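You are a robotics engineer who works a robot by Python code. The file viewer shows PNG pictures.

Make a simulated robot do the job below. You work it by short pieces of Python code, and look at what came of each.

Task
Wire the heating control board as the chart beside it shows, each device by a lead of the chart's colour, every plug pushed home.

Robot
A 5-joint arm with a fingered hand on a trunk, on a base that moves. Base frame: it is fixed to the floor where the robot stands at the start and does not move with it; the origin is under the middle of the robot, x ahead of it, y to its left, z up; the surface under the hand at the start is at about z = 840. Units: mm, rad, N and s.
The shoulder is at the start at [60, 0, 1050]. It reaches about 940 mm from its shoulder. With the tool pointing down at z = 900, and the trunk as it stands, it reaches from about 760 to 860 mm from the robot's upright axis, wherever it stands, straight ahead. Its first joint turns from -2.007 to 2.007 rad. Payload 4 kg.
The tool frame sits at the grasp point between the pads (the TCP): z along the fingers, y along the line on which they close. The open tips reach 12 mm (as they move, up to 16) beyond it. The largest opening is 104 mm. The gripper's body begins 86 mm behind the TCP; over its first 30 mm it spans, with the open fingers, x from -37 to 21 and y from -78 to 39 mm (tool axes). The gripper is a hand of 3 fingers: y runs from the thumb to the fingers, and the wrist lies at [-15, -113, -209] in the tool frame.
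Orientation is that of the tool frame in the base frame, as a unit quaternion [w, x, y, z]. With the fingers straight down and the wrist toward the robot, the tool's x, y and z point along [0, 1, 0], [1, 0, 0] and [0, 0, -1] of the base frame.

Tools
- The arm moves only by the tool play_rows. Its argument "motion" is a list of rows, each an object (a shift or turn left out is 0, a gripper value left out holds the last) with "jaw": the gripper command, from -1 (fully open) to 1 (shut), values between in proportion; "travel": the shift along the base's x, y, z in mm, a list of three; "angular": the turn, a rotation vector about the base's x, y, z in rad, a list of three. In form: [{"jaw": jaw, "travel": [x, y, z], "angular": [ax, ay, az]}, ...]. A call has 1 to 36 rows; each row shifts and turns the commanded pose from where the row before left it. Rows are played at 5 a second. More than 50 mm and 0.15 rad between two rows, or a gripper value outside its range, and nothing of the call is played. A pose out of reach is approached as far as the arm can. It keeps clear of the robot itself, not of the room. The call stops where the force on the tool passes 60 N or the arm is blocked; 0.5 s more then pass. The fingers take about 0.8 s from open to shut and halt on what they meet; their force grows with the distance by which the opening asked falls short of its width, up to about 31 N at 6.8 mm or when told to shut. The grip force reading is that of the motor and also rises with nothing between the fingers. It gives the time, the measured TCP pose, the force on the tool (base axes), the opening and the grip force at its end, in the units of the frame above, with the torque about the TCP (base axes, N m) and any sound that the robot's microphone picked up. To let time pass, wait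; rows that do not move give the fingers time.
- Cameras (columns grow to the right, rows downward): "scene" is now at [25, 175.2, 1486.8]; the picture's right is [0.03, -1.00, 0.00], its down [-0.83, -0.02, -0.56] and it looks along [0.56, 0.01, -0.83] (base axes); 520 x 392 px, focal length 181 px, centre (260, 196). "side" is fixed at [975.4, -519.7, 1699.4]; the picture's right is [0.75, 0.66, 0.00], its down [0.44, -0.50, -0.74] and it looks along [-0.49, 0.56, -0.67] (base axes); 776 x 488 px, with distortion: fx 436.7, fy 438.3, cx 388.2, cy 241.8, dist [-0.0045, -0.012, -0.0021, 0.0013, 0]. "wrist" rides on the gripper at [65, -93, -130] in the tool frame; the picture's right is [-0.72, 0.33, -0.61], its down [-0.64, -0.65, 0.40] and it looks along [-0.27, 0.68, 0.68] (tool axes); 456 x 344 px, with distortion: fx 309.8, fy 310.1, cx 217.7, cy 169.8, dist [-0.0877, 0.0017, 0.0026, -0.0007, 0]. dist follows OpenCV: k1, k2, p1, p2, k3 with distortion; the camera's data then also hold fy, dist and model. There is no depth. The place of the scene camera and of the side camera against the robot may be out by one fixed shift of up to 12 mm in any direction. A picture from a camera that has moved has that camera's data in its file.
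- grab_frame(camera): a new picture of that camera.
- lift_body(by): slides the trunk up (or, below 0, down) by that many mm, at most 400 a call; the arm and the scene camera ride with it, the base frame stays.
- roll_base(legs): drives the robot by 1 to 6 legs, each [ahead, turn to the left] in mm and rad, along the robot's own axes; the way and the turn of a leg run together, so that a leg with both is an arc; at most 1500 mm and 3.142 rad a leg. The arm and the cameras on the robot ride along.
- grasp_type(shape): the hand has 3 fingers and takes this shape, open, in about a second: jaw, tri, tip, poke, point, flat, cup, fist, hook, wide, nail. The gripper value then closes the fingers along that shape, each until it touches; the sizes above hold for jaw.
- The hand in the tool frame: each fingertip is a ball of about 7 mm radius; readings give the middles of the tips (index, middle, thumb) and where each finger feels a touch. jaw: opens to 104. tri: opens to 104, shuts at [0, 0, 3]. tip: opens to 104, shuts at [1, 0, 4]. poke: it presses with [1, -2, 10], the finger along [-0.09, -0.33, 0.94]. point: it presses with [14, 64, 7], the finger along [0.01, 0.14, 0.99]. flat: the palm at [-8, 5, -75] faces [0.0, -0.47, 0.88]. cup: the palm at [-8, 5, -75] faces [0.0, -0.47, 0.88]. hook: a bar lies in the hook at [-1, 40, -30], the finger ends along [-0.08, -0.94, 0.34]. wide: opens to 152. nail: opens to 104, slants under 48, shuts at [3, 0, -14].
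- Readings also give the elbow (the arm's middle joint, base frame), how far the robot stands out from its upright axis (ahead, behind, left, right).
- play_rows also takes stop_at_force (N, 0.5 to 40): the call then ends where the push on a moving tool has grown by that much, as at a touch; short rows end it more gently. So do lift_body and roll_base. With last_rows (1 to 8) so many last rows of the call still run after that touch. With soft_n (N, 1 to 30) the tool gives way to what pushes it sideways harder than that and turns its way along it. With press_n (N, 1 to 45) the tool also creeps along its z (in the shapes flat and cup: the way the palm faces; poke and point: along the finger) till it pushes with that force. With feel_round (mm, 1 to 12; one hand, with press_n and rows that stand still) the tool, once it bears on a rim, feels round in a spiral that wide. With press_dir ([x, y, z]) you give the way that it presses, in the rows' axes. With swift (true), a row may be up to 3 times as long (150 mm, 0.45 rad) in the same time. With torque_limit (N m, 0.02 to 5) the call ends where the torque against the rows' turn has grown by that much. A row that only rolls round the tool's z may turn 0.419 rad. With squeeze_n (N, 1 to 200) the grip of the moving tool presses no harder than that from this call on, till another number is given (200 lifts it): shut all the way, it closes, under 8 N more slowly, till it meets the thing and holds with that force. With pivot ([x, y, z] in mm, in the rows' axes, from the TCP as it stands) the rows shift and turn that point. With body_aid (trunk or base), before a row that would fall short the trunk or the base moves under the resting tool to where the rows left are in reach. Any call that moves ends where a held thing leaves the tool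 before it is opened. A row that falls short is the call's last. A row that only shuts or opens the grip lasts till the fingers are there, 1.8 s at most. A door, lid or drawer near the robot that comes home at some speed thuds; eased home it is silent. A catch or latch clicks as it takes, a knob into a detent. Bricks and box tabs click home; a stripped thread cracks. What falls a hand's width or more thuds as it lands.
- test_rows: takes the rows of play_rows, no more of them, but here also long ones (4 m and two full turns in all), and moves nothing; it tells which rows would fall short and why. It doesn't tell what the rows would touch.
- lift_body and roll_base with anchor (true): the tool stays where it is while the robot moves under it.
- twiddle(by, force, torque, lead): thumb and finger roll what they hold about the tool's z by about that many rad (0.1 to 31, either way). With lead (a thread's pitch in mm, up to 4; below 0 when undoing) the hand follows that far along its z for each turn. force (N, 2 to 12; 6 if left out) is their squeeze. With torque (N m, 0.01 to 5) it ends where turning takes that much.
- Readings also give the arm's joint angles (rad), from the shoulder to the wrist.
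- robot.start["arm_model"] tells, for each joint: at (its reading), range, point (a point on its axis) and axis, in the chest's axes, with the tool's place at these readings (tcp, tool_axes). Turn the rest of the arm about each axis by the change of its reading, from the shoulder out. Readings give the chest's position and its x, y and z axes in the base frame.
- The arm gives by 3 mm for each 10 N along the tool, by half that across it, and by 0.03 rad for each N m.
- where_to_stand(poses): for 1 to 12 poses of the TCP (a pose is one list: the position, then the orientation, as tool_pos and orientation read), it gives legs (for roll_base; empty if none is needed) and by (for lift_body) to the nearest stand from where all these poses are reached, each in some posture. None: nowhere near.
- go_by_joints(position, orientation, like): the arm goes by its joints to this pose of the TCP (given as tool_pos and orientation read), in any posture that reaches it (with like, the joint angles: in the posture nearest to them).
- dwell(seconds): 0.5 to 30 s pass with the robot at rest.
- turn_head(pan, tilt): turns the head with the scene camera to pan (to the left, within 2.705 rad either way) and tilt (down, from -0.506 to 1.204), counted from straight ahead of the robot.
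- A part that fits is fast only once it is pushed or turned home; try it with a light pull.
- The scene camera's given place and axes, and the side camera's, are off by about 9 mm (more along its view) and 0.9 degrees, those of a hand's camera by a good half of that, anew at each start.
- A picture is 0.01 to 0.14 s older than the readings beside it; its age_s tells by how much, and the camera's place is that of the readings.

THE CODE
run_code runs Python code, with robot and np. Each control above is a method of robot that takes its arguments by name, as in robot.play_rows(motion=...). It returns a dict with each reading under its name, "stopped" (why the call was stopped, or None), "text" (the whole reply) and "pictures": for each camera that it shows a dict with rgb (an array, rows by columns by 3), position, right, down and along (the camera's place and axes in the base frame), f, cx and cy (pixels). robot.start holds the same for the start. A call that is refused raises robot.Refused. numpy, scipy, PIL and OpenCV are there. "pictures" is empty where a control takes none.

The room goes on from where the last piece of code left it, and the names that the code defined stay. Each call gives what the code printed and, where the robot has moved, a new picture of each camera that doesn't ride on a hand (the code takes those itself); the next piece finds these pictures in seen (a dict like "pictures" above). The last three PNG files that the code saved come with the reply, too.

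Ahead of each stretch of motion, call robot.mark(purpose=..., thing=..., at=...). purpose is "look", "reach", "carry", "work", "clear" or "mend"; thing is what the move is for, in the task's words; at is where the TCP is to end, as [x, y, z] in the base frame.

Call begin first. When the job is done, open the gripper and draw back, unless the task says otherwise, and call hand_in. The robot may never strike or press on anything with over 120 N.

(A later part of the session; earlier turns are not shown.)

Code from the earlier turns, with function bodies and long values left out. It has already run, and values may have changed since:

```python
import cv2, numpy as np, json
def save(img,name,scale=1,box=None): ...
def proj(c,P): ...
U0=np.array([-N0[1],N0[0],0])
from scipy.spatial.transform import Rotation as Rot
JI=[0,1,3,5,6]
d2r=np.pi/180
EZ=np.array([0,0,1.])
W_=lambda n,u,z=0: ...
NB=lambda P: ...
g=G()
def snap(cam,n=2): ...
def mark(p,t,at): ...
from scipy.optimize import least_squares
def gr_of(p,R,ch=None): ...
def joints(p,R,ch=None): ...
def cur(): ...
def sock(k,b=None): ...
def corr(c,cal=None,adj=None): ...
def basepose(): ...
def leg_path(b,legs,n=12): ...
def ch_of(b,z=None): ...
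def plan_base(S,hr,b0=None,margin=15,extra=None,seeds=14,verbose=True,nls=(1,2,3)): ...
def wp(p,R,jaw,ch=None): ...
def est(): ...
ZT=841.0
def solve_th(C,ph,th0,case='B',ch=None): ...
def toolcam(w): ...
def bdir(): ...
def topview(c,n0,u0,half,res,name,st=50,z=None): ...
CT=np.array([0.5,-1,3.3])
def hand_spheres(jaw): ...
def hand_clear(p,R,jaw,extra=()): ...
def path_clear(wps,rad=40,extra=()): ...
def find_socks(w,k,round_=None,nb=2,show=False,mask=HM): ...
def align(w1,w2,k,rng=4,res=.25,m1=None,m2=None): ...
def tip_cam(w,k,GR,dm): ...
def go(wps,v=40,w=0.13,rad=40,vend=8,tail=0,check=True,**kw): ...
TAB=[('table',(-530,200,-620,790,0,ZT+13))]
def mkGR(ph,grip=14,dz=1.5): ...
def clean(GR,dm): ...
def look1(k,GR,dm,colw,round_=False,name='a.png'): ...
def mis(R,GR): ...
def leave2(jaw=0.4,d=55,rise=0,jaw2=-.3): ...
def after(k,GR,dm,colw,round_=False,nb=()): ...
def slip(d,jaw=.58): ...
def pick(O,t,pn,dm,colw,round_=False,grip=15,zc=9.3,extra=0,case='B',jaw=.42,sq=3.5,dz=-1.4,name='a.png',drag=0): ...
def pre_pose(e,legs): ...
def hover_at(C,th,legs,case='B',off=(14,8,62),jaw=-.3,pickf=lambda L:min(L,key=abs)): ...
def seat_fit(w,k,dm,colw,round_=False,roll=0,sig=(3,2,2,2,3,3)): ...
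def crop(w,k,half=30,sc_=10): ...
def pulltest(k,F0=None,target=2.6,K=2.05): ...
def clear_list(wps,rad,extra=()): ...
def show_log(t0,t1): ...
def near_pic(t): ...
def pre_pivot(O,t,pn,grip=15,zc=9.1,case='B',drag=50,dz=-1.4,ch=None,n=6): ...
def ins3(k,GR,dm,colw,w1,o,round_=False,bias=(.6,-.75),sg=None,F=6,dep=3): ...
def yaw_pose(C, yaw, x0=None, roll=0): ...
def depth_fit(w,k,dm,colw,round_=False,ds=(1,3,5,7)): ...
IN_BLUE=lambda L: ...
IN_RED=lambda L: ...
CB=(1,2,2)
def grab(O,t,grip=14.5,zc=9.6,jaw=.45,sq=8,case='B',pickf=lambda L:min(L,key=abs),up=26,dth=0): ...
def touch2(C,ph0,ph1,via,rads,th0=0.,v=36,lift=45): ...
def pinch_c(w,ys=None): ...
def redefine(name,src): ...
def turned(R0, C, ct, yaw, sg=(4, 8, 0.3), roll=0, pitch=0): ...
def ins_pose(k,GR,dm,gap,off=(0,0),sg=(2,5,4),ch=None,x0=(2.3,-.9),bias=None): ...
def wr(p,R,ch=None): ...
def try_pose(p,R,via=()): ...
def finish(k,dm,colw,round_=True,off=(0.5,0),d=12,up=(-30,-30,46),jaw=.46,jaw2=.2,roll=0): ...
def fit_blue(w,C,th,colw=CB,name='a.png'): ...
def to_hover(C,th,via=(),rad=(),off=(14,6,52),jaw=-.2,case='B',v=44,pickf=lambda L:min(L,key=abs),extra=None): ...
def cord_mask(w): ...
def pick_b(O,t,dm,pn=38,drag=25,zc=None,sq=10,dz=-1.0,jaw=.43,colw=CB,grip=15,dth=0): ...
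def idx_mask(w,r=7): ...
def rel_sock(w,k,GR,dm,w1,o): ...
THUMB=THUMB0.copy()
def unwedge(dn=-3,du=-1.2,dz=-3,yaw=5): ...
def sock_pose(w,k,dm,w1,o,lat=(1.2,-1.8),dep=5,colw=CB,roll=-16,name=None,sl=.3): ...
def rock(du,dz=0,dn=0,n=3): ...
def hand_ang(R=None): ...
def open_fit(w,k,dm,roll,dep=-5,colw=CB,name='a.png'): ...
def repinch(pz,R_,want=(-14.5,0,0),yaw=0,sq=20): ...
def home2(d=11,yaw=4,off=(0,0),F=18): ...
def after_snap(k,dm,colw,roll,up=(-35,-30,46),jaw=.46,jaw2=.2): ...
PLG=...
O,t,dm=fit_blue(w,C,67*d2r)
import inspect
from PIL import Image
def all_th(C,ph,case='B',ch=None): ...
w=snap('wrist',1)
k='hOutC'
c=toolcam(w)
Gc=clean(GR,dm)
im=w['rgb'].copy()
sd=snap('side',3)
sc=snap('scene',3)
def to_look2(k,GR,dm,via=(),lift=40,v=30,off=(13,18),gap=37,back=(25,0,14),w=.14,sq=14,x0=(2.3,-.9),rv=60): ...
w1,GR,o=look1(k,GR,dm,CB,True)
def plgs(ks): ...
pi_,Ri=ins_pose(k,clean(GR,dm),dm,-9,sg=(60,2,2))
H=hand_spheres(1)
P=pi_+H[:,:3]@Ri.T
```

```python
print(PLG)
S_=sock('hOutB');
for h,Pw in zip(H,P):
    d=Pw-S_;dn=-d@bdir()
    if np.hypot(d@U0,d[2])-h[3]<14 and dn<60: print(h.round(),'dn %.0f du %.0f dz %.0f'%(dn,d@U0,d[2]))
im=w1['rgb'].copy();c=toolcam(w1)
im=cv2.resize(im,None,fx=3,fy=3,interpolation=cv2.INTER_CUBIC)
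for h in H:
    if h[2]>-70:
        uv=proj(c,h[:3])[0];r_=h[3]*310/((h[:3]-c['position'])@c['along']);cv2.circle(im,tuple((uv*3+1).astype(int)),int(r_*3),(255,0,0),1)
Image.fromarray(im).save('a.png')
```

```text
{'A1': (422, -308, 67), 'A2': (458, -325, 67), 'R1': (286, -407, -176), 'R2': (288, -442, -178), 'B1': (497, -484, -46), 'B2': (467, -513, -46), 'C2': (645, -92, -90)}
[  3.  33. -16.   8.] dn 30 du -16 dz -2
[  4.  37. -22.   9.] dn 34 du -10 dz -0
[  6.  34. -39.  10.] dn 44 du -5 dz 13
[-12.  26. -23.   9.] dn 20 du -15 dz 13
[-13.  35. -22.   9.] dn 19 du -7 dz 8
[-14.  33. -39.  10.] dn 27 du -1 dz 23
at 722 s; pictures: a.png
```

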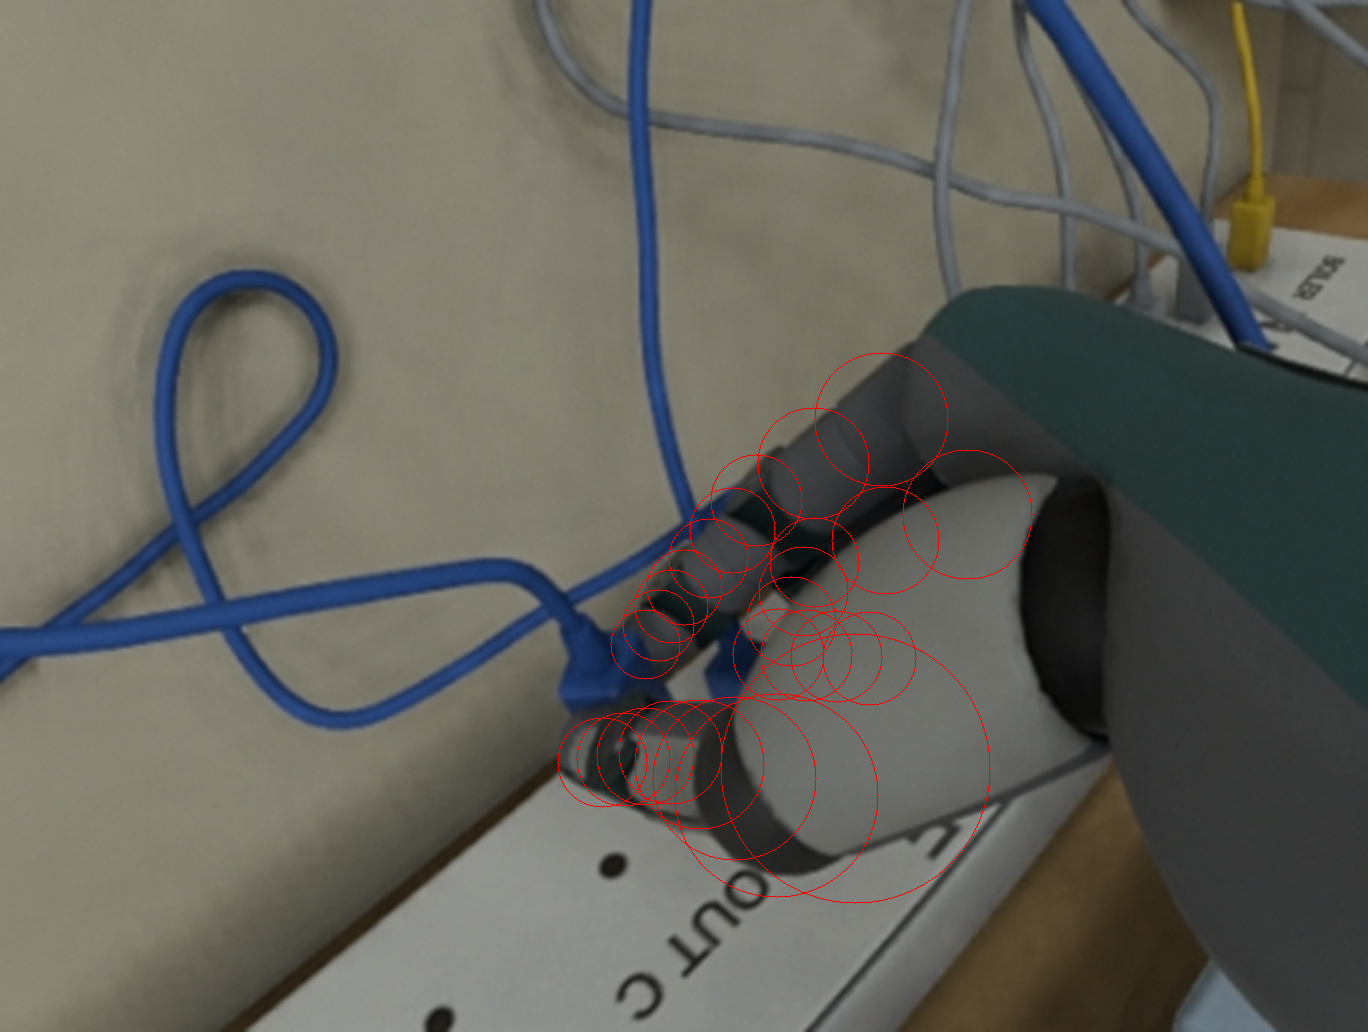

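```python
import scipy.optimize as so_
def ray_x(c,uv,x):
    s=least_squares(lambda v:proj(c,np.array([x,v[0],v[1]]))[0]-uv,[20,-20]);return np.r_[x,s.x].round(1)
for nm,uv,xs in (('DIP',(690,608),(1,3,5)),('PIP',(772,512),(3,6,9)),('MCP',(905,405),(6,9,13)),('midPIP',(800,580),(-10,-14,-18))):
    print(nm,[ray_x(c,np.array(uv)/3,x) for x in xs])
# earlier side picture, hand seen from the front
cands=[p_ for p_ in g.pics[-14:] if p_['cam']=='side'];print([(p_['id'],p_['r']['time_s']) for p_ in cands])
ims=[]
for p_ in cands[-2:]:
    pp=np.array(p_['r']['tool_pos']);qq=p_['r']['orientation'];RR=Rot.from_quat([qq[1],qq[2],qq[3],qq[0]]).as_matrix();cs=corr(p_)
    uv0=proj(cs,pp+RR@np.array([0,0,-45]))[0].astype(int);x0,y0=uv0-32;im=cv2.resize(p_['rgb'][y0:y0+64,x0:x0+64],None,fx=14,fy=14,interpolation=cv2.INTER_LANCZOS4)
    im=np.clip(im.astype(float)*1.5,0,255).astype(np.uint8);im2=im.copy()
    for h in H:
        if h[2]>-80:
            X=pp+RR@h[:3];uv=(proj(cs,X)[0]-[x0,y0]+.5)*14;cv2.circle(im2,tuple(uv.astype(int)),int(h[3]*437*14/((X-cs['position'])@cs['along'])),(255,0,0),1)
    ims.append(np.hstack([im,im2]))
Image.fromarray(np.vstack(ims)).save('a.png')
print([ (p_['id'],p_['r']['time_s'],NB(np.array(p_['r']['tool_pos'])).round(),np.round(p_['r']['joint angles'],2)[JI]) for p_ in g.pics if p_['cam']=='wrist' and abs(NB(np.array(p_['r']['tool_pos']))[1]-222)<8 and abs(p_['r']['tool_pos'][2]-917)<10])
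```

```text
DIP [array([ 1. , 17.1, -8. ]), array([  3. ,  13.7, -11.8]), array([  5. ,  10.3, -15.6])]
PIP [array([  3. ,  30.8, -27.6]), array([  6. ,  24.8, -32.6]), array([  9. ,  18.8, -37.6])]
MCP [array([  6. ,  34. , -60.7]), array([  9. ,  27.6, -64.3]), array([ 13.,  19., -69.])]
midPIP [array([-10. ,  26.2, -23.9]), array([-14. ,  32.6, -18.2]), array([-18. ,  38.9, -12.5])]
[(332, 696.4), (335, 702.7), (339, 711.4), (342, 718.4)]
[(296, 635.7, array([676., 229., 920.]), array([-1.36,  1.13,  1.66, -0.58, -1.13])), (302, 639.7, array([705., 221., 921.]), array([-1.32,  1.13,  1.58, -0.44, -1.18])), (305, 640.5, array([710., 220., 920.]), array([-1.32,  1.14,  1.56, -0.42, -1.19])), (306, 642.2, array([719., 222., 918.]), array([-1.31,  1.16,  1.52, -0.4 , -1.2 ])), (307, 643.6, array([721., 222., 919.]), array([-1.31,  1.16,  1.52, -0.41, -1.19]))]
at 722 s; pictures: a.png
```

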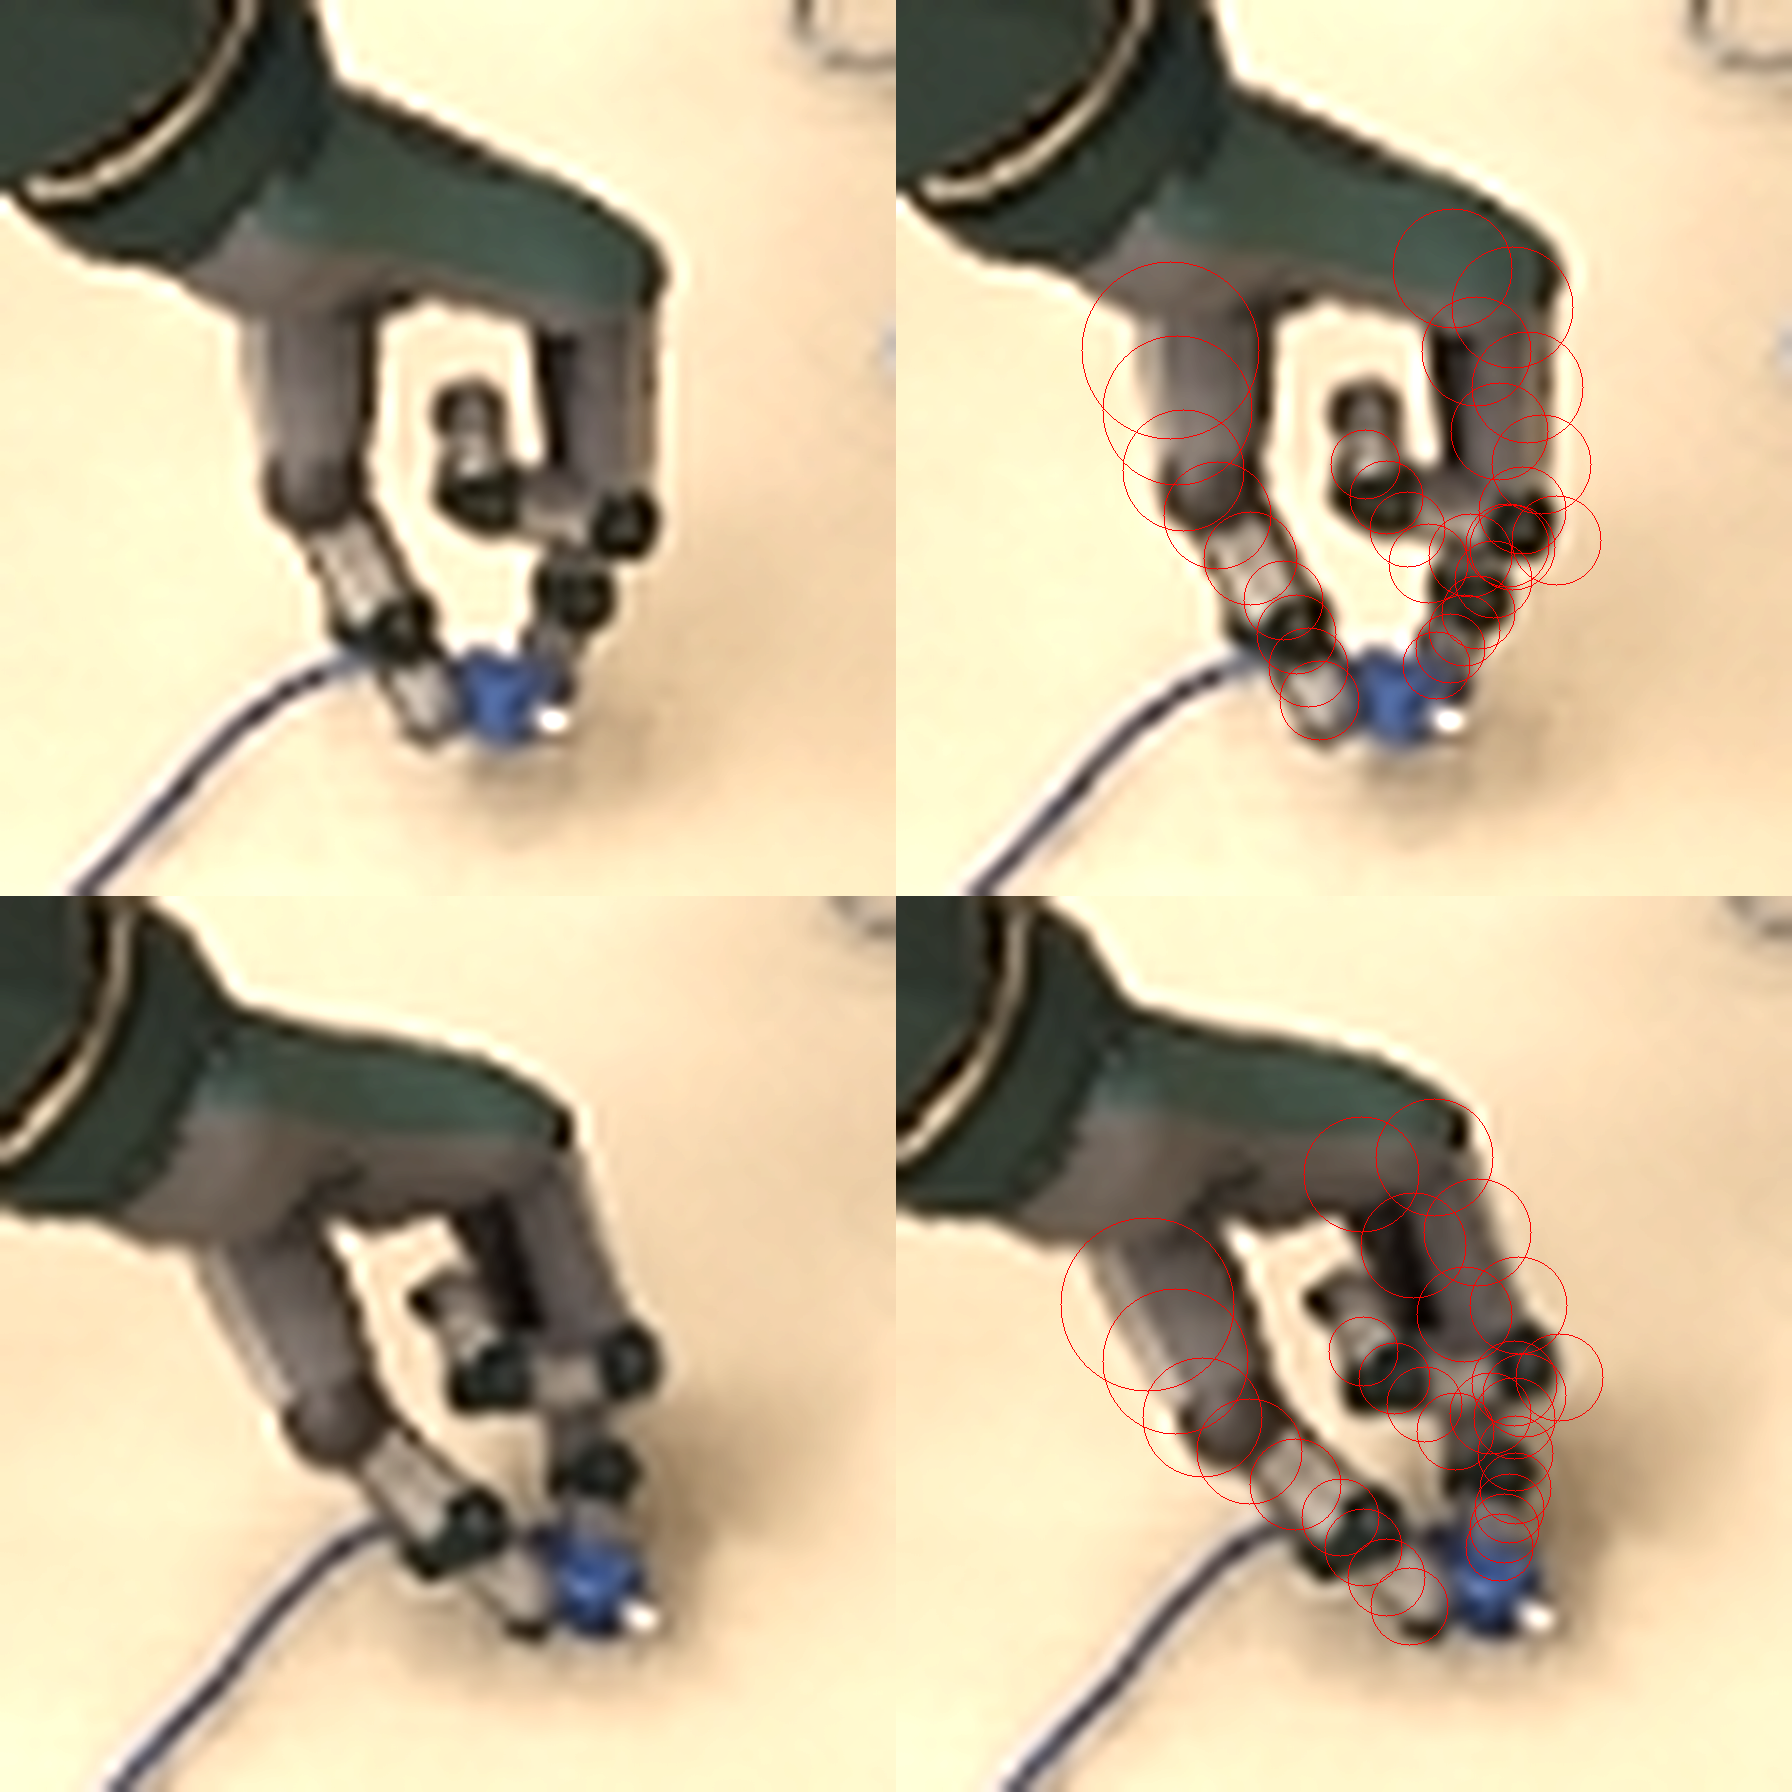

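```python
def hand_spheres(jaw):
    yy=max(11.,(62.5-52*jaw)/2)
    ch=lambda pts:[np.array(a)*(1-t)+np.array(b)*t for a,b in zip(pts[:-1],pts[1:]) for t in(0,.33,.66)]+[np.array(pts[-1])]
    f=(yy-11)/46
    S_=ch([(1,yy,3,7),(2,yy+7*(1-f),-10-2*f,7.5),(5,28+25*f,-30-2*f,8),(9,29,-75,12)])+ch([(-8,-3,-55,7),(-10,2,-36,7.5),(-12,29,-28,8),(-17,28,-75,12)])
    S_+=ch([(-8,16,-88,26),(-12,-30,-122,30),(-15,-65,-145,42),(-15,-113.5,-209,48)])+ch([(0,-yy-1,3,8),(1,-yy-8+8*f,-20,8),(4,-36-14*f,-52,12),(5,-35,-90,20)])+[np.array((69,-103,-141,24))]
    return np.array(S_,float)
def nb_clear(p,R,j,jaw=1):
    H=hand_spheres(jaw);d=p+H[:,:3]@R.T-sock(j);dn=-d@bdir();rr=np.hypot(d@U0,d[:,2]);rad=np.where(dn<30,8,np.where(dn<40,4,2.3));cl=np.where(dn<60,rr-rad-H[:,3],99);i=cl.argmin()
    return round(cl[i],1),H[i,:3].round(),'dn %.0f du %.0f dz %.0f'%(dn[i],d[i]@U0,d[i,2])
print(nb_clear(pi_,Ri,'hOutB'))
p_=g.pics[307];pp=np.array(p_['r']['tool_pos']);qq=p_['r']['orientation'];RR=Rot.from_quat([qq[1],qq[2],qq[3],qq[0]]).as_matrix();print('at OUT B it was',nb_clear(pp,RR,'hOutA'))
p1_,R1_=turned(Ri,pi_+Ri@CT,CT,4);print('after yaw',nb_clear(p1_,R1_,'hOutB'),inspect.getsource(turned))
```

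```text
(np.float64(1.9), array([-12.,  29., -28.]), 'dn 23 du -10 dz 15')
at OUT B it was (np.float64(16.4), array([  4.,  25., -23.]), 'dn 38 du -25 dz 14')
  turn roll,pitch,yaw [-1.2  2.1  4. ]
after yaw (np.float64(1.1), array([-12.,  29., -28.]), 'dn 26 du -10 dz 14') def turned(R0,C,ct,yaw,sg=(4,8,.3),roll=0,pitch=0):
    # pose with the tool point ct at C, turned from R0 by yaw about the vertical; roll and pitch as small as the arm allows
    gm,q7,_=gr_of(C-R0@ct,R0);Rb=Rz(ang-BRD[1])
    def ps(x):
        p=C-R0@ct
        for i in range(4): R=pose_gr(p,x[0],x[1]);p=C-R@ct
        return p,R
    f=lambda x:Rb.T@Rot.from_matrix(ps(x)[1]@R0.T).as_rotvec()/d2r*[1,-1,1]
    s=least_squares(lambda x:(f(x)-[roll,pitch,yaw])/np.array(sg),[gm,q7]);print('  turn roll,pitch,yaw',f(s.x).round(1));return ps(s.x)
at 722 s; pictures: none, as the robot has not moved
```

```python
sd=snap('side',4);sc=snap('scene',4)
a=topview(sd,490,-130,260,.5,None,z=ZT+6);b=topview(sc,490,-130,260,.5,None,z=ZT+6)
Image.fromarray(a).save('a.png');Image.fromarray(cv2.resize(sd['rgb'][220:350,300:490],None,fx=8,fy=8,interpolation=cv2.INTER_LANCZOS4)).save('b.png')
```

```text
at 722 s; pictures: a.png, b.png
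```

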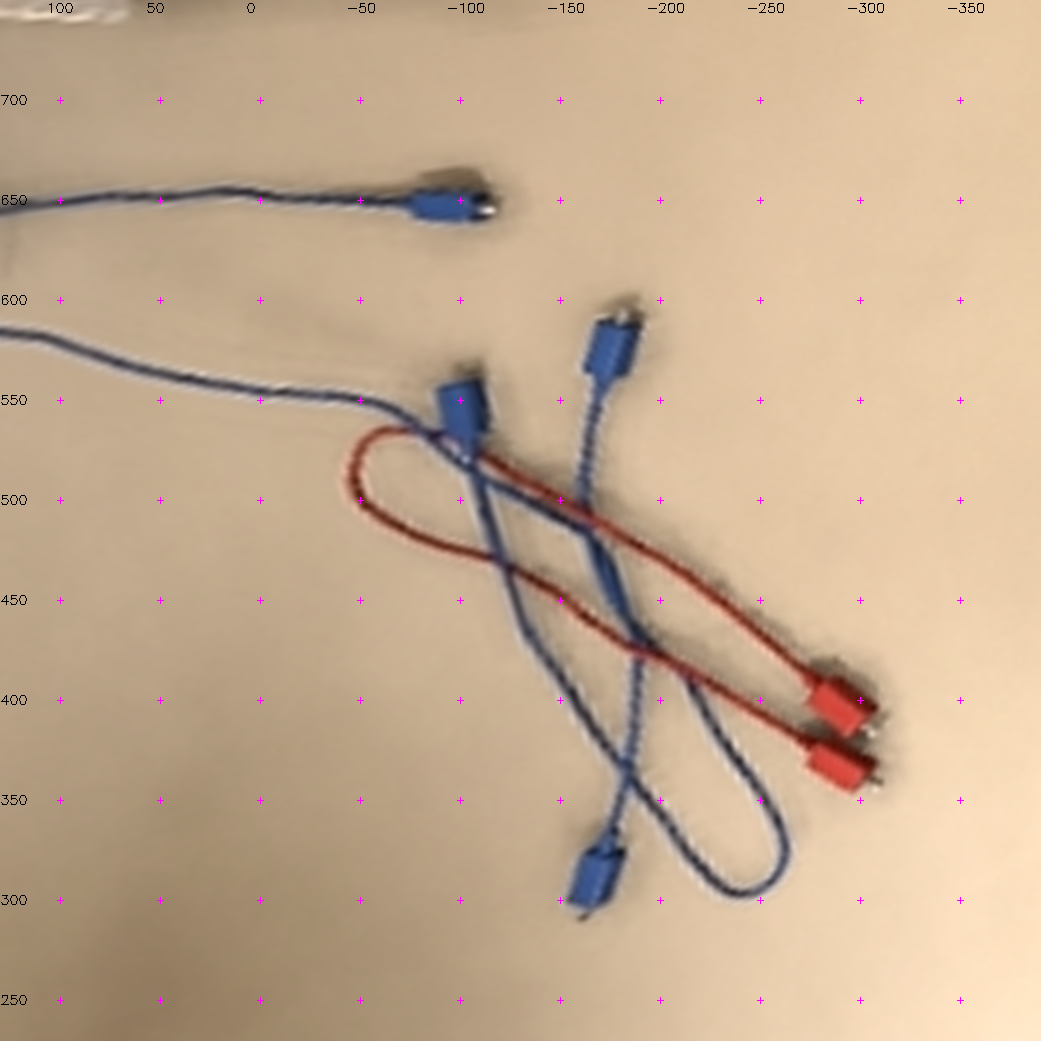

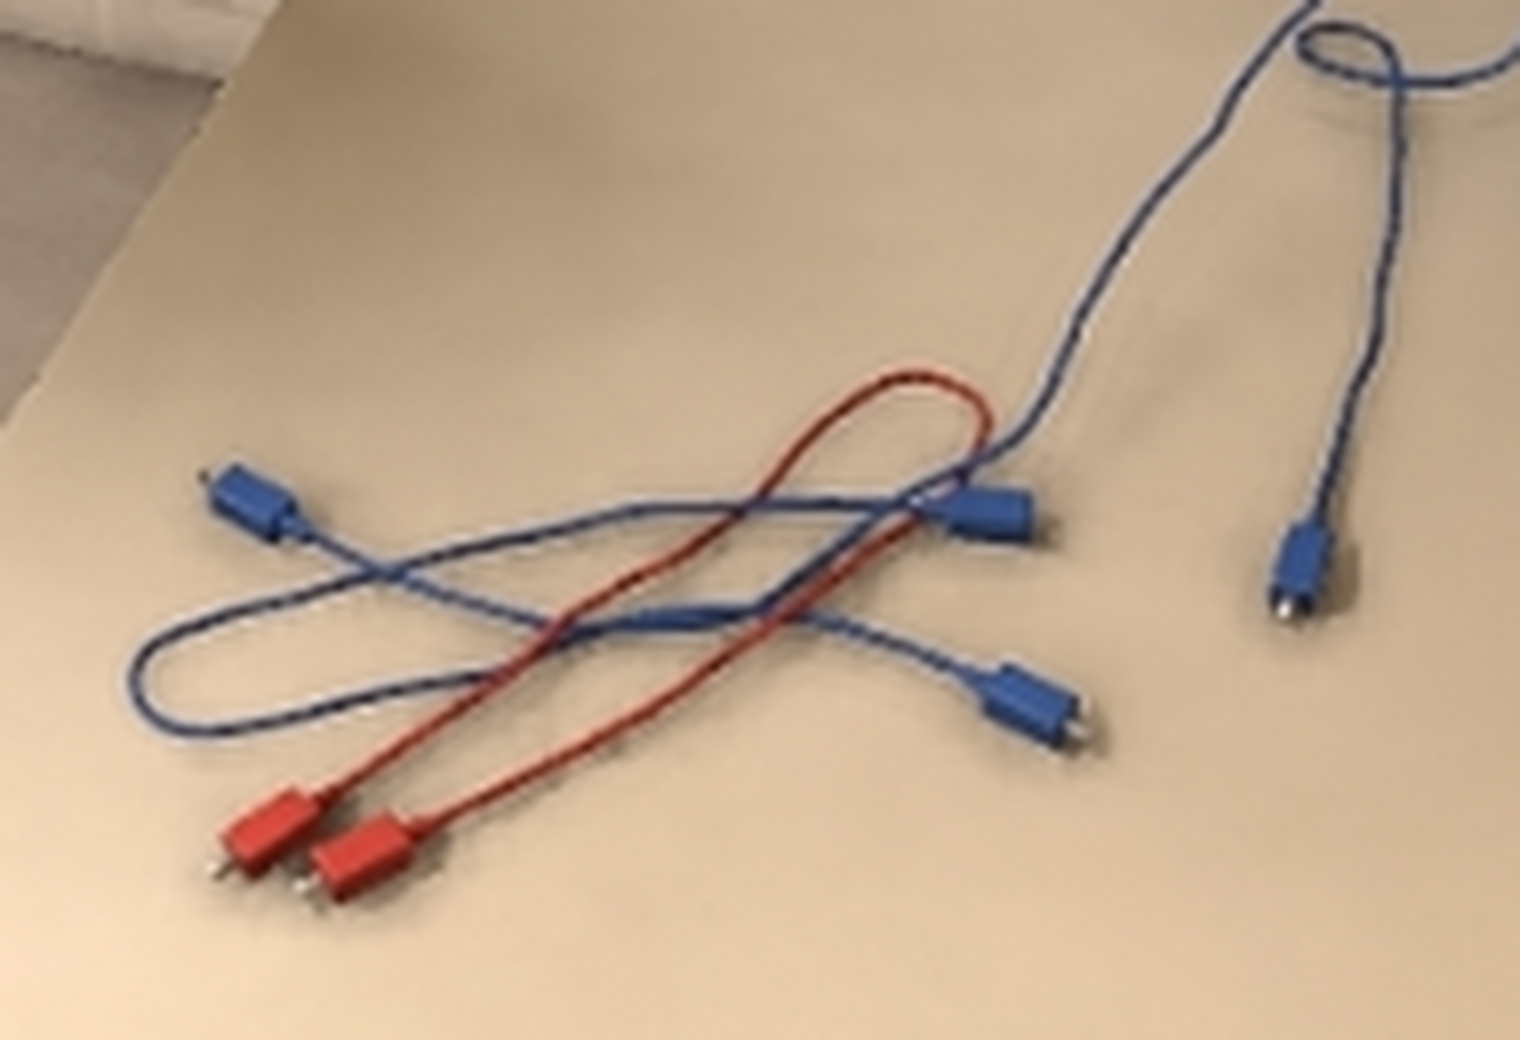

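```python
def raybias(w,k,s=2.):
    d=sock(k)-w['position'];return np.array([d@U0,d[2]])/(d@bdir())*s
print(raybias(w1,k),[raybias(g.pics[i],'hOutB') for i in (296,302)])
```

```text
[ 0.435 -1.405] [array([ 0.91 , -0.575]), array([ 1.119, -0.785])]
at 722 s; pictures: none, as the robot has not moved
```

```python
ok=ins3(k,GR,dm,CB,w1,o,True,bias=(.6,-1.5))
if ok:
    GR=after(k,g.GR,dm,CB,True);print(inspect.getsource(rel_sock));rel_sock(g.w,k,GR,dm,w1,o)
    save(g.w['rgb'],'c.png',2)
```

```text
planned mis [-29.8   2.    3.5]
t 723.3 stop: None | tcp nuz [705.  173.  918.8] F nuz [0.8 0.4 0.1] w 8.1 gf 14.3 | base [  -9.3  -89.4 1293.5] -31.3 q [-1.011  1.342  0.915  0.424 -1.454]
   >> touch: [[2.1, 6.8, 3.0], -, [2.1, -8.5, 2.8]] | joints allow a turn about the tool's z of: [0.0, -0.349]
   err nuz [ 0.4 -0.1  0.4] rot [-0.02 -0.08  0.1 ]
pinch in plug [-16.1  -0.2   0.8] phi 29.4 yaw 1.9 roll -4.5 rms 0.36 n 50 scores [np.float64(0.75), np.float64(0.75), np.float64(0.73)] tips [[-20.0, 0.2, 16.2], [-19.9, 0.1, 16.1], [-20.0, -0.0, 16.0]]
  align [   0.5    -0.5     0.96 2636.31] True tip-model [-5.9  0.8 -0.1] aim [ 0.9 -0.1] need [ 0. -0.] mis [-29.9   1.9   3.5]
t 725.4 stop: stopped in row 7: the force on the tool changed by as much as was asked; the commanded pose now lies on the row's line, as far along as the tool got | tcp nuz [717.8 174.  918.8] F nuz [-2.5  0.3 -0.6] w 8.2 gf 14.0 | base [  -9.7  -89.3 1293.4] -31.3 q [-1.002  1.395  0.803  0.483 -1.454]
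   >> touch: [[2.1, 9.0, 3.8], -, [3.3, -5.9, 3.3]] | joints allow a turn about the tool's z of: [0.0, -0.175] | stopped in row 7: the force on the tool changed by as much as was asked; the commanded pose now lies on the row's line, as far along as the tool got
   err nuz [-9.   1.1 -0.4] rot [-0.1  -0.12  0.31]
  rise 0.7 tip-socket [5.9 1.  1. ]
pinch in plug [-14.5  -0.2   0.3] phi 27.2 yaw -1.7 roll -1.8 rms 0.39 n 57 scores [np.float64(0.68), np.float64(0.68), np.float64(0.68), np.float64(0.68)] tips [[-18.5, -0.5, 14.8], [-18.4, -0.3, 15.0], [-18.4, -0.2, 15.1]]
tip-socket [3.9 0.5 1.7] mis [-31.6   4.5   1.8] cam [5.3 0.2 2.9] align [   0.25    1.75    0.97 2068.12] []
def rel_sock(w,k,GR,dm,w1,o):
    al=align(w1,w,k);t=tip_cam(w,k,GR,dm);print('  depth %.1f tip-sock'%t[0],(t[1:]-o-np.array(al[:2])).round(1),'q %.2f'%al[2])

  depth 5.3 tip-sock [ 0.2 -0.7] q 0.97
at 725 s; pictures: scene, side, a.png, b.png, c.png
```

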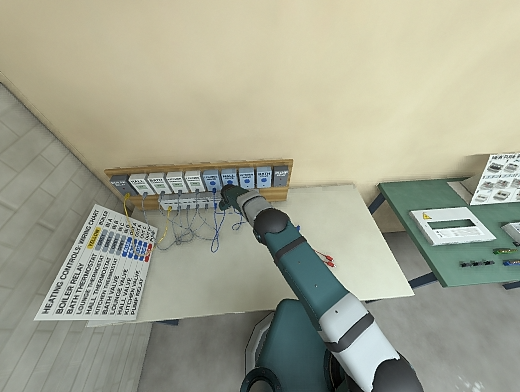

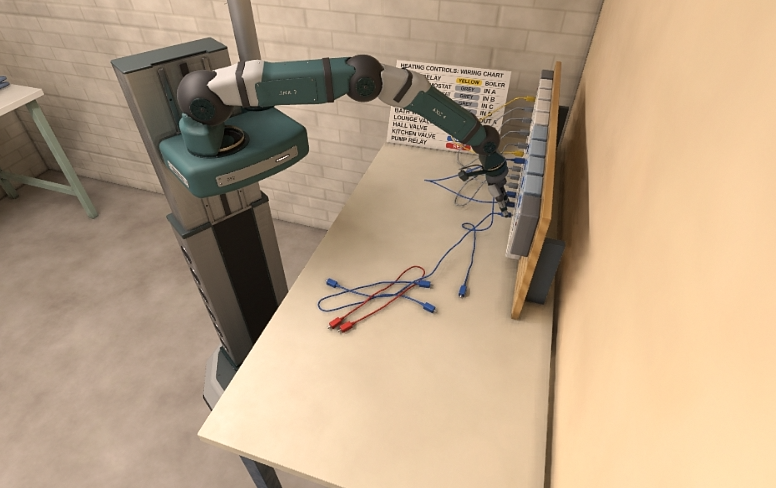

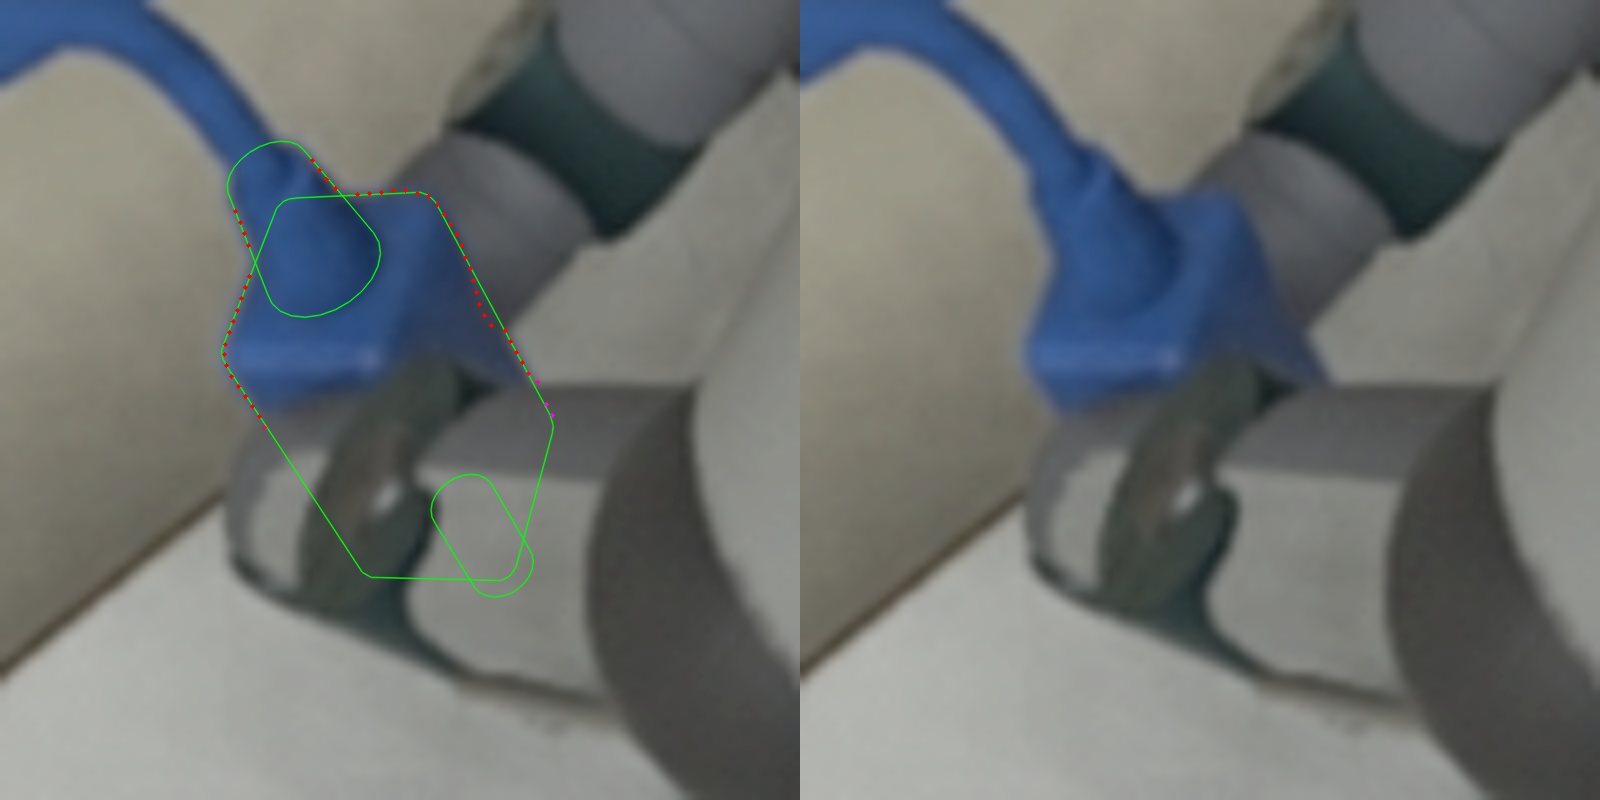

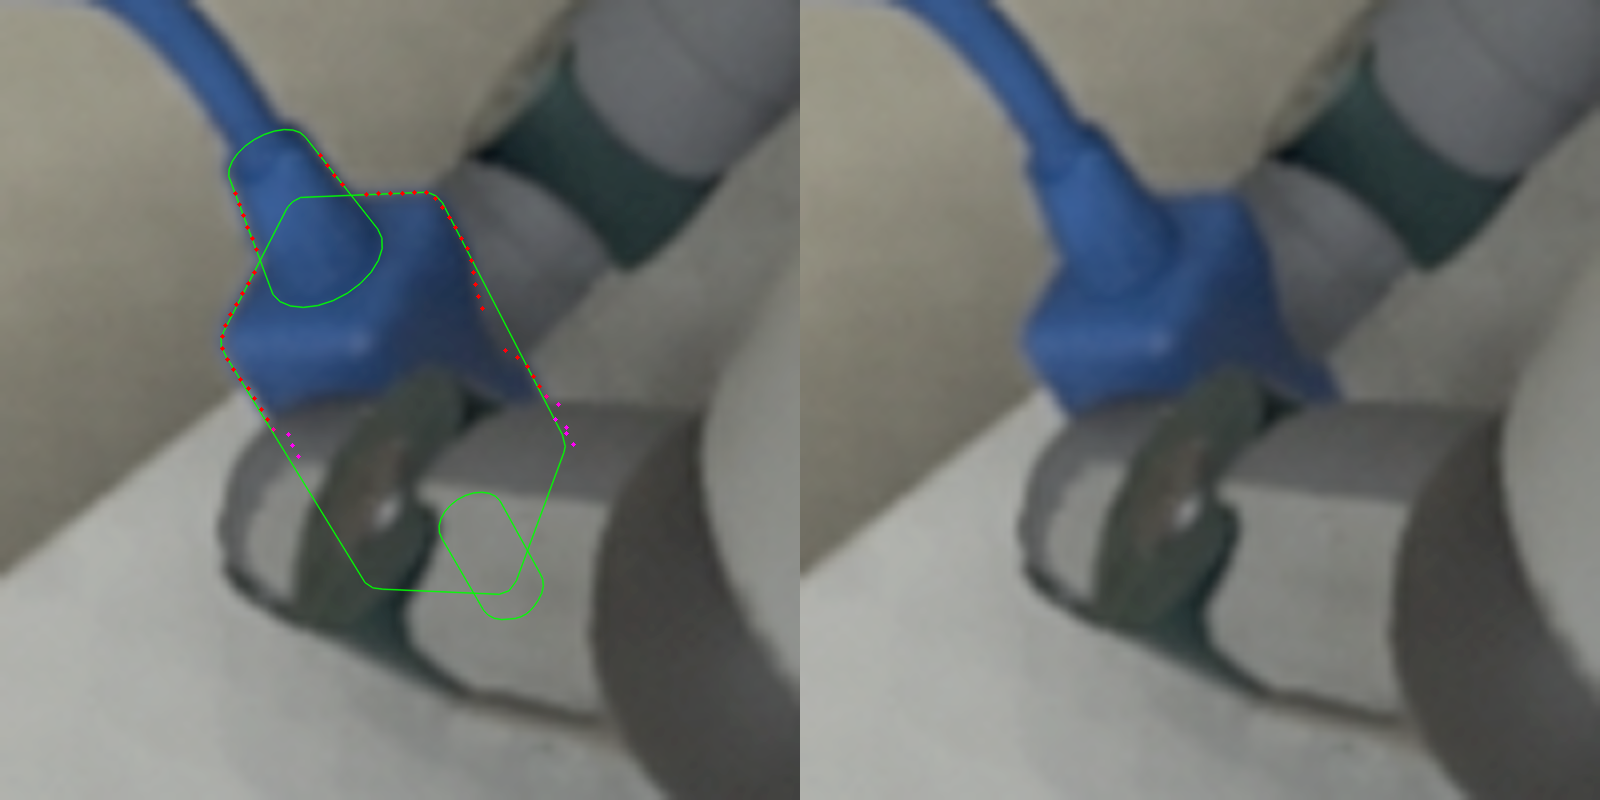

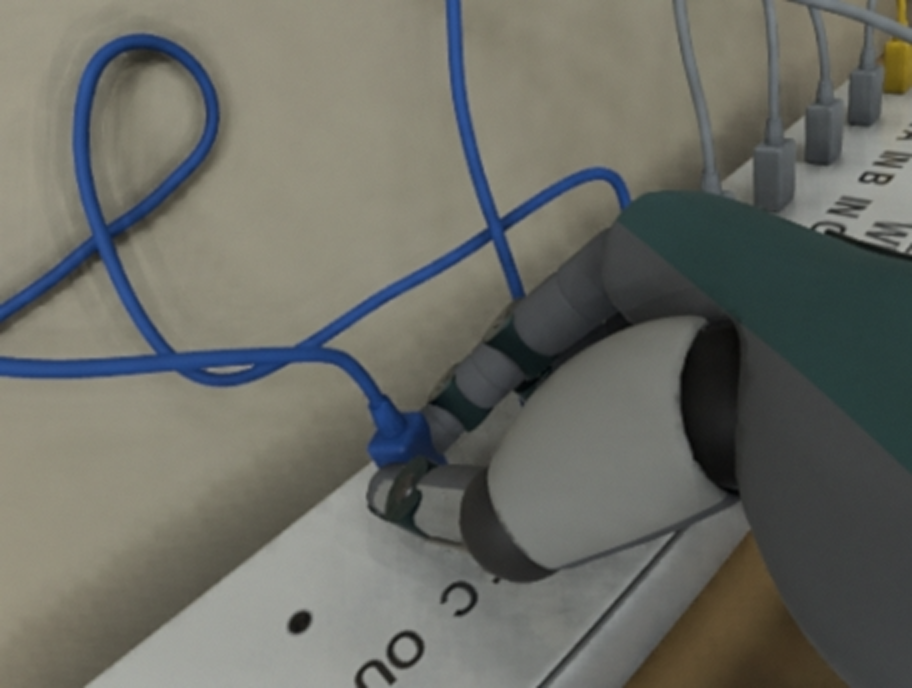

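```python
def home3(d=11,yaw=4,off=(0,0),F=18,sq=17):
    mark('work',g.thing,cur()[0]+bdir()*4)
    p,R=est();C=p+R@CT;p1,R1=turned(R,C+bdir()*2.5,CT,yaw);e=wp(p1,R1,1)
    r=go([e,(p1+bdir()*(d-2.5)+U0*off[0]+EZ*off[1],)+e[1:]],v=3,w=.035,vend=3,rad=.5,stop_at_force=F,squeeze_n=sq)
    print('   T',NB(np.array(r['torque'])),r['fingertips']);return 'snap' in r['text']
sn=home3()
if sn: pulltest(k,target=3.5,K=1.95)
w=snap('wrist',1);save(w['rgb'],'c.png',2)
```

```text
turn roll,pitch,yaw [-1.1  2.   4. ]
t 727.0 stop: None | tcp nuz [724.  174.9 919.8] F nuz [-12.5   0.2   0.7] w 8.8 gf 16.9 | base [ -12.2  -90.7 1292.9] -31.3 q [-1.     1.414  0.771  0.487 -1.524]
   >> touch: [[0.6, 7.7, 2.7], -, [3.6, -5.9, 2.4]] | joints allow a turn about the tool's z of: [0.175, -0.175] | heard: snap
   err nuz [-4.5  1.1  1.1] rot [-0.16  0.57 -0.06]
   T [-0.008  0.08   0.   ] [[0.8, 8.5, 3.5], [-7.7, -2.3, -58.4], [4.3, -9.8, 2.2]]
t 728.2 stop: None | tcp nuz [722.  174.3 918.8] F nuz [-0.2  1.3  1.3] w 8.8 gf 17.3 | base [  -9.5  -90.  1293.4] -31.3 q [-1.002  1.388  0.827  0.449 -1.524]
   >> mean force: [-0.86, -0.07, -0.11] | touch: [[1.0, 8.6, 2.5], -, [0.7, -5.3, 2.4]] | joints allow a turn about the tool's z of: [0.175, -0.175]
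   mean F nuz [-0.81  0.29 -0.11]
at 728 s; pictures: scene, side, c.png
```

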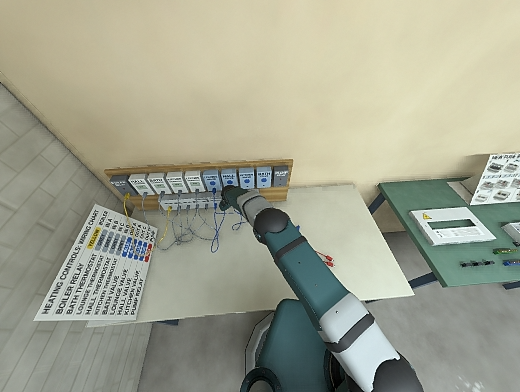

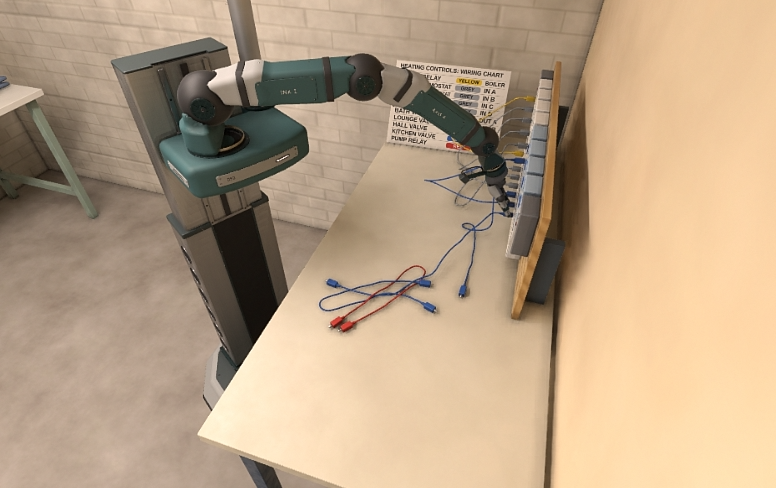

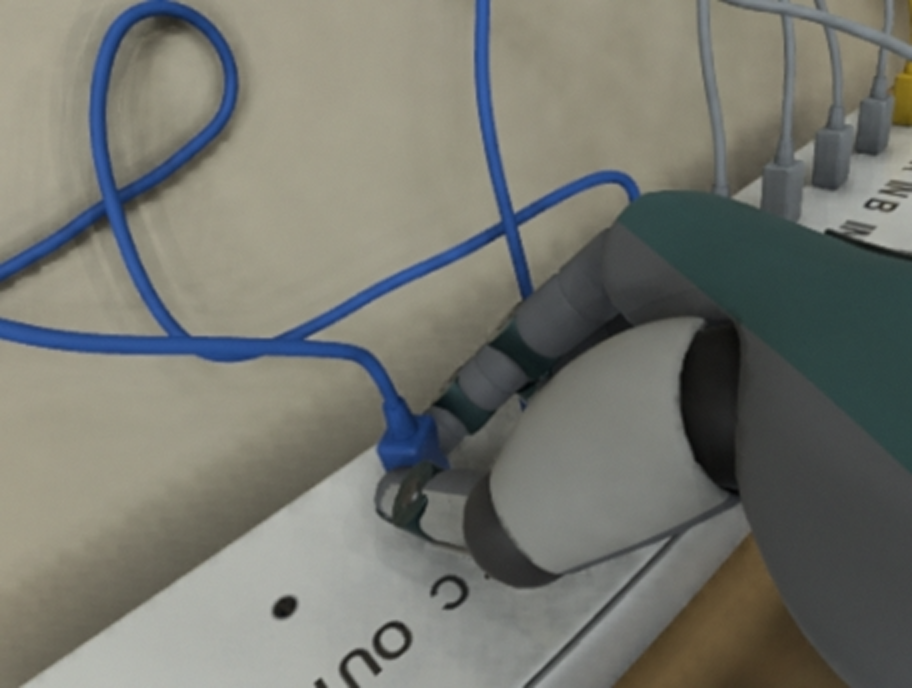

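```python
p,R=est();gm,q7,_=gr_of(p,R);mark('work',g.thing,p-bdir()*3)
r=go([(p-bdir()*3,gm,q7,1)],v=3,vend=3,tail=2)
print(NB(np.array(r['mean force'])) if 'mean force' in r else r['text'])
```

```text
t 729.1 stop: None | tcp nuz [721.3 172.8 919.2] F nuz [ 2.6 -1.   0.5] w 8.7 gf 17.4 | base [  -9.1  -90.1 1293.4] -31.3 q [-1.002  1.375  0.852  0.435 -1.529]
   >> mean force: [2.89, 0.81, -0.78] | touch: [[0.7, 8.8, 2.6], -, [-0.4, -5.6, 2.4]] | joints allow a turn about the tool's z of: [0.175, -0.175]
   err nuz [ 2.3 -1.4  0.4] rot [-0.19 -0.12  0.18]
[ 2.968 -0.446 -0.78 ]
at 729 s; pictures: scene, side
```

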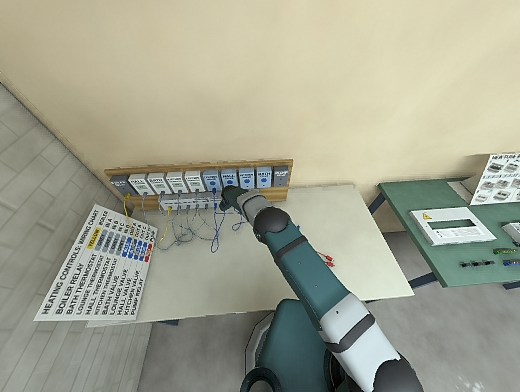

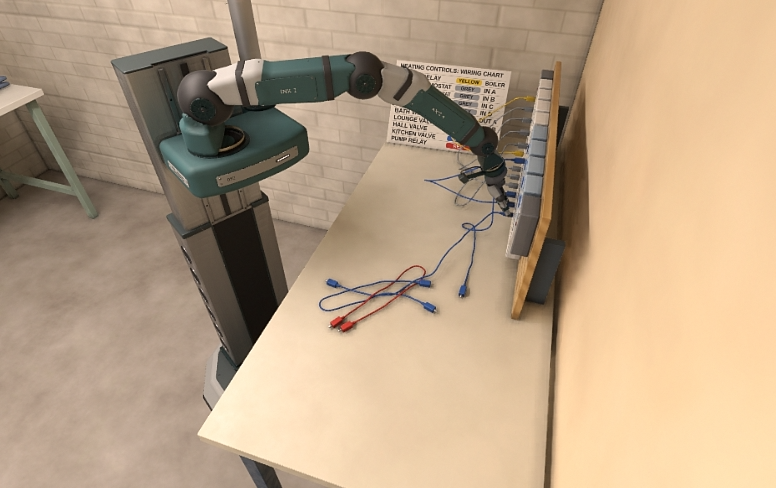

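```python
sd=snap('side',4);a=topview(sd,560,-150,70,.14,'a.png',st=20,z=ZT+7)
for S_,hr in (((85,-310),(-70,-50)),((95,-303),(-70,-55)),((70,-325),(-70,-55))):
    legs=plan_base(np.array(S_,float),hr,margin=12,nls=(1,2),seeds=8)
    if legs:
        ch=ch_of(leg_path(basepose(),legs,1)[-1]);Cb=W_(575,-176,ZT+8.9)
        print('  th at phi 45/40',[round(solve_th(Cb,x*d2r,-.5,'B',ch)/d2r) for x in (45,40)])
        for kk in ('hOutD','hPump','dHallV','dKitV'):
            pi_,Ri=ins_pose(kk,mkGR(35*d2r,15,0),dm,-9,sg=(60,2,2),ch=ch);print('  ',kk,joints(pi_,Ri,ch),mis(Ri,mkGR(35*d2r,15,0)).round())
```

```text
legs [[-7.8, -0.603], [186.6, -0.01]] cost 6.1 end [  61. -255.] -66.4 clear 12.0
  th at phi 45/40 [-29, -32]
   hOutD (array([-1.797,  1.45 ,  0.736,  0.349, -1.304]), 674.3394034485164) [-22.   2.   3.]
   hPump (array([-1.745,  1.344,  0.956,  0.257, -1.366]), 650.534396535897) [-24.   2.   3.]
   dHallV (array([-1.844,  1.286,  0.679,  0.545, -1.246]), 679.1791422485273) [-20.   2.   3.]
   dKitV (array([-1.761,  1.09 ,  1.059,  0.401, -1.347]), 636.6319958207218) [-24.   2.   3.]
legs [[18.3, -0.519], [160.0, -0.118]] cost 5.6 end [  72. -247.] -67.8 clear 12.0
  th at phi 45/40 [-29, -32]
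   hOutD (array([-1.821,  1.394,  0.854,  0.286, -1.303]), 662.610094430648) [-22.   2.   3.]
   hPump (array([-1.769,  1.304,  1.043,  0.21 , -1.366]), 638.9004672095747) [-24.   2.   3.]
   dHallV (array([-1.869,  1.219,  0.812,  0.478, -1.245]), 667.0135888966302) [-19.   2.   3.]
   dKitV (array([-1.785,  1.05 ,  1.14 ,  0.361, -1.347]), 624.5788352954004) [-24.   2.   3.]
no plan
at 729 s; pictures: a.png
```

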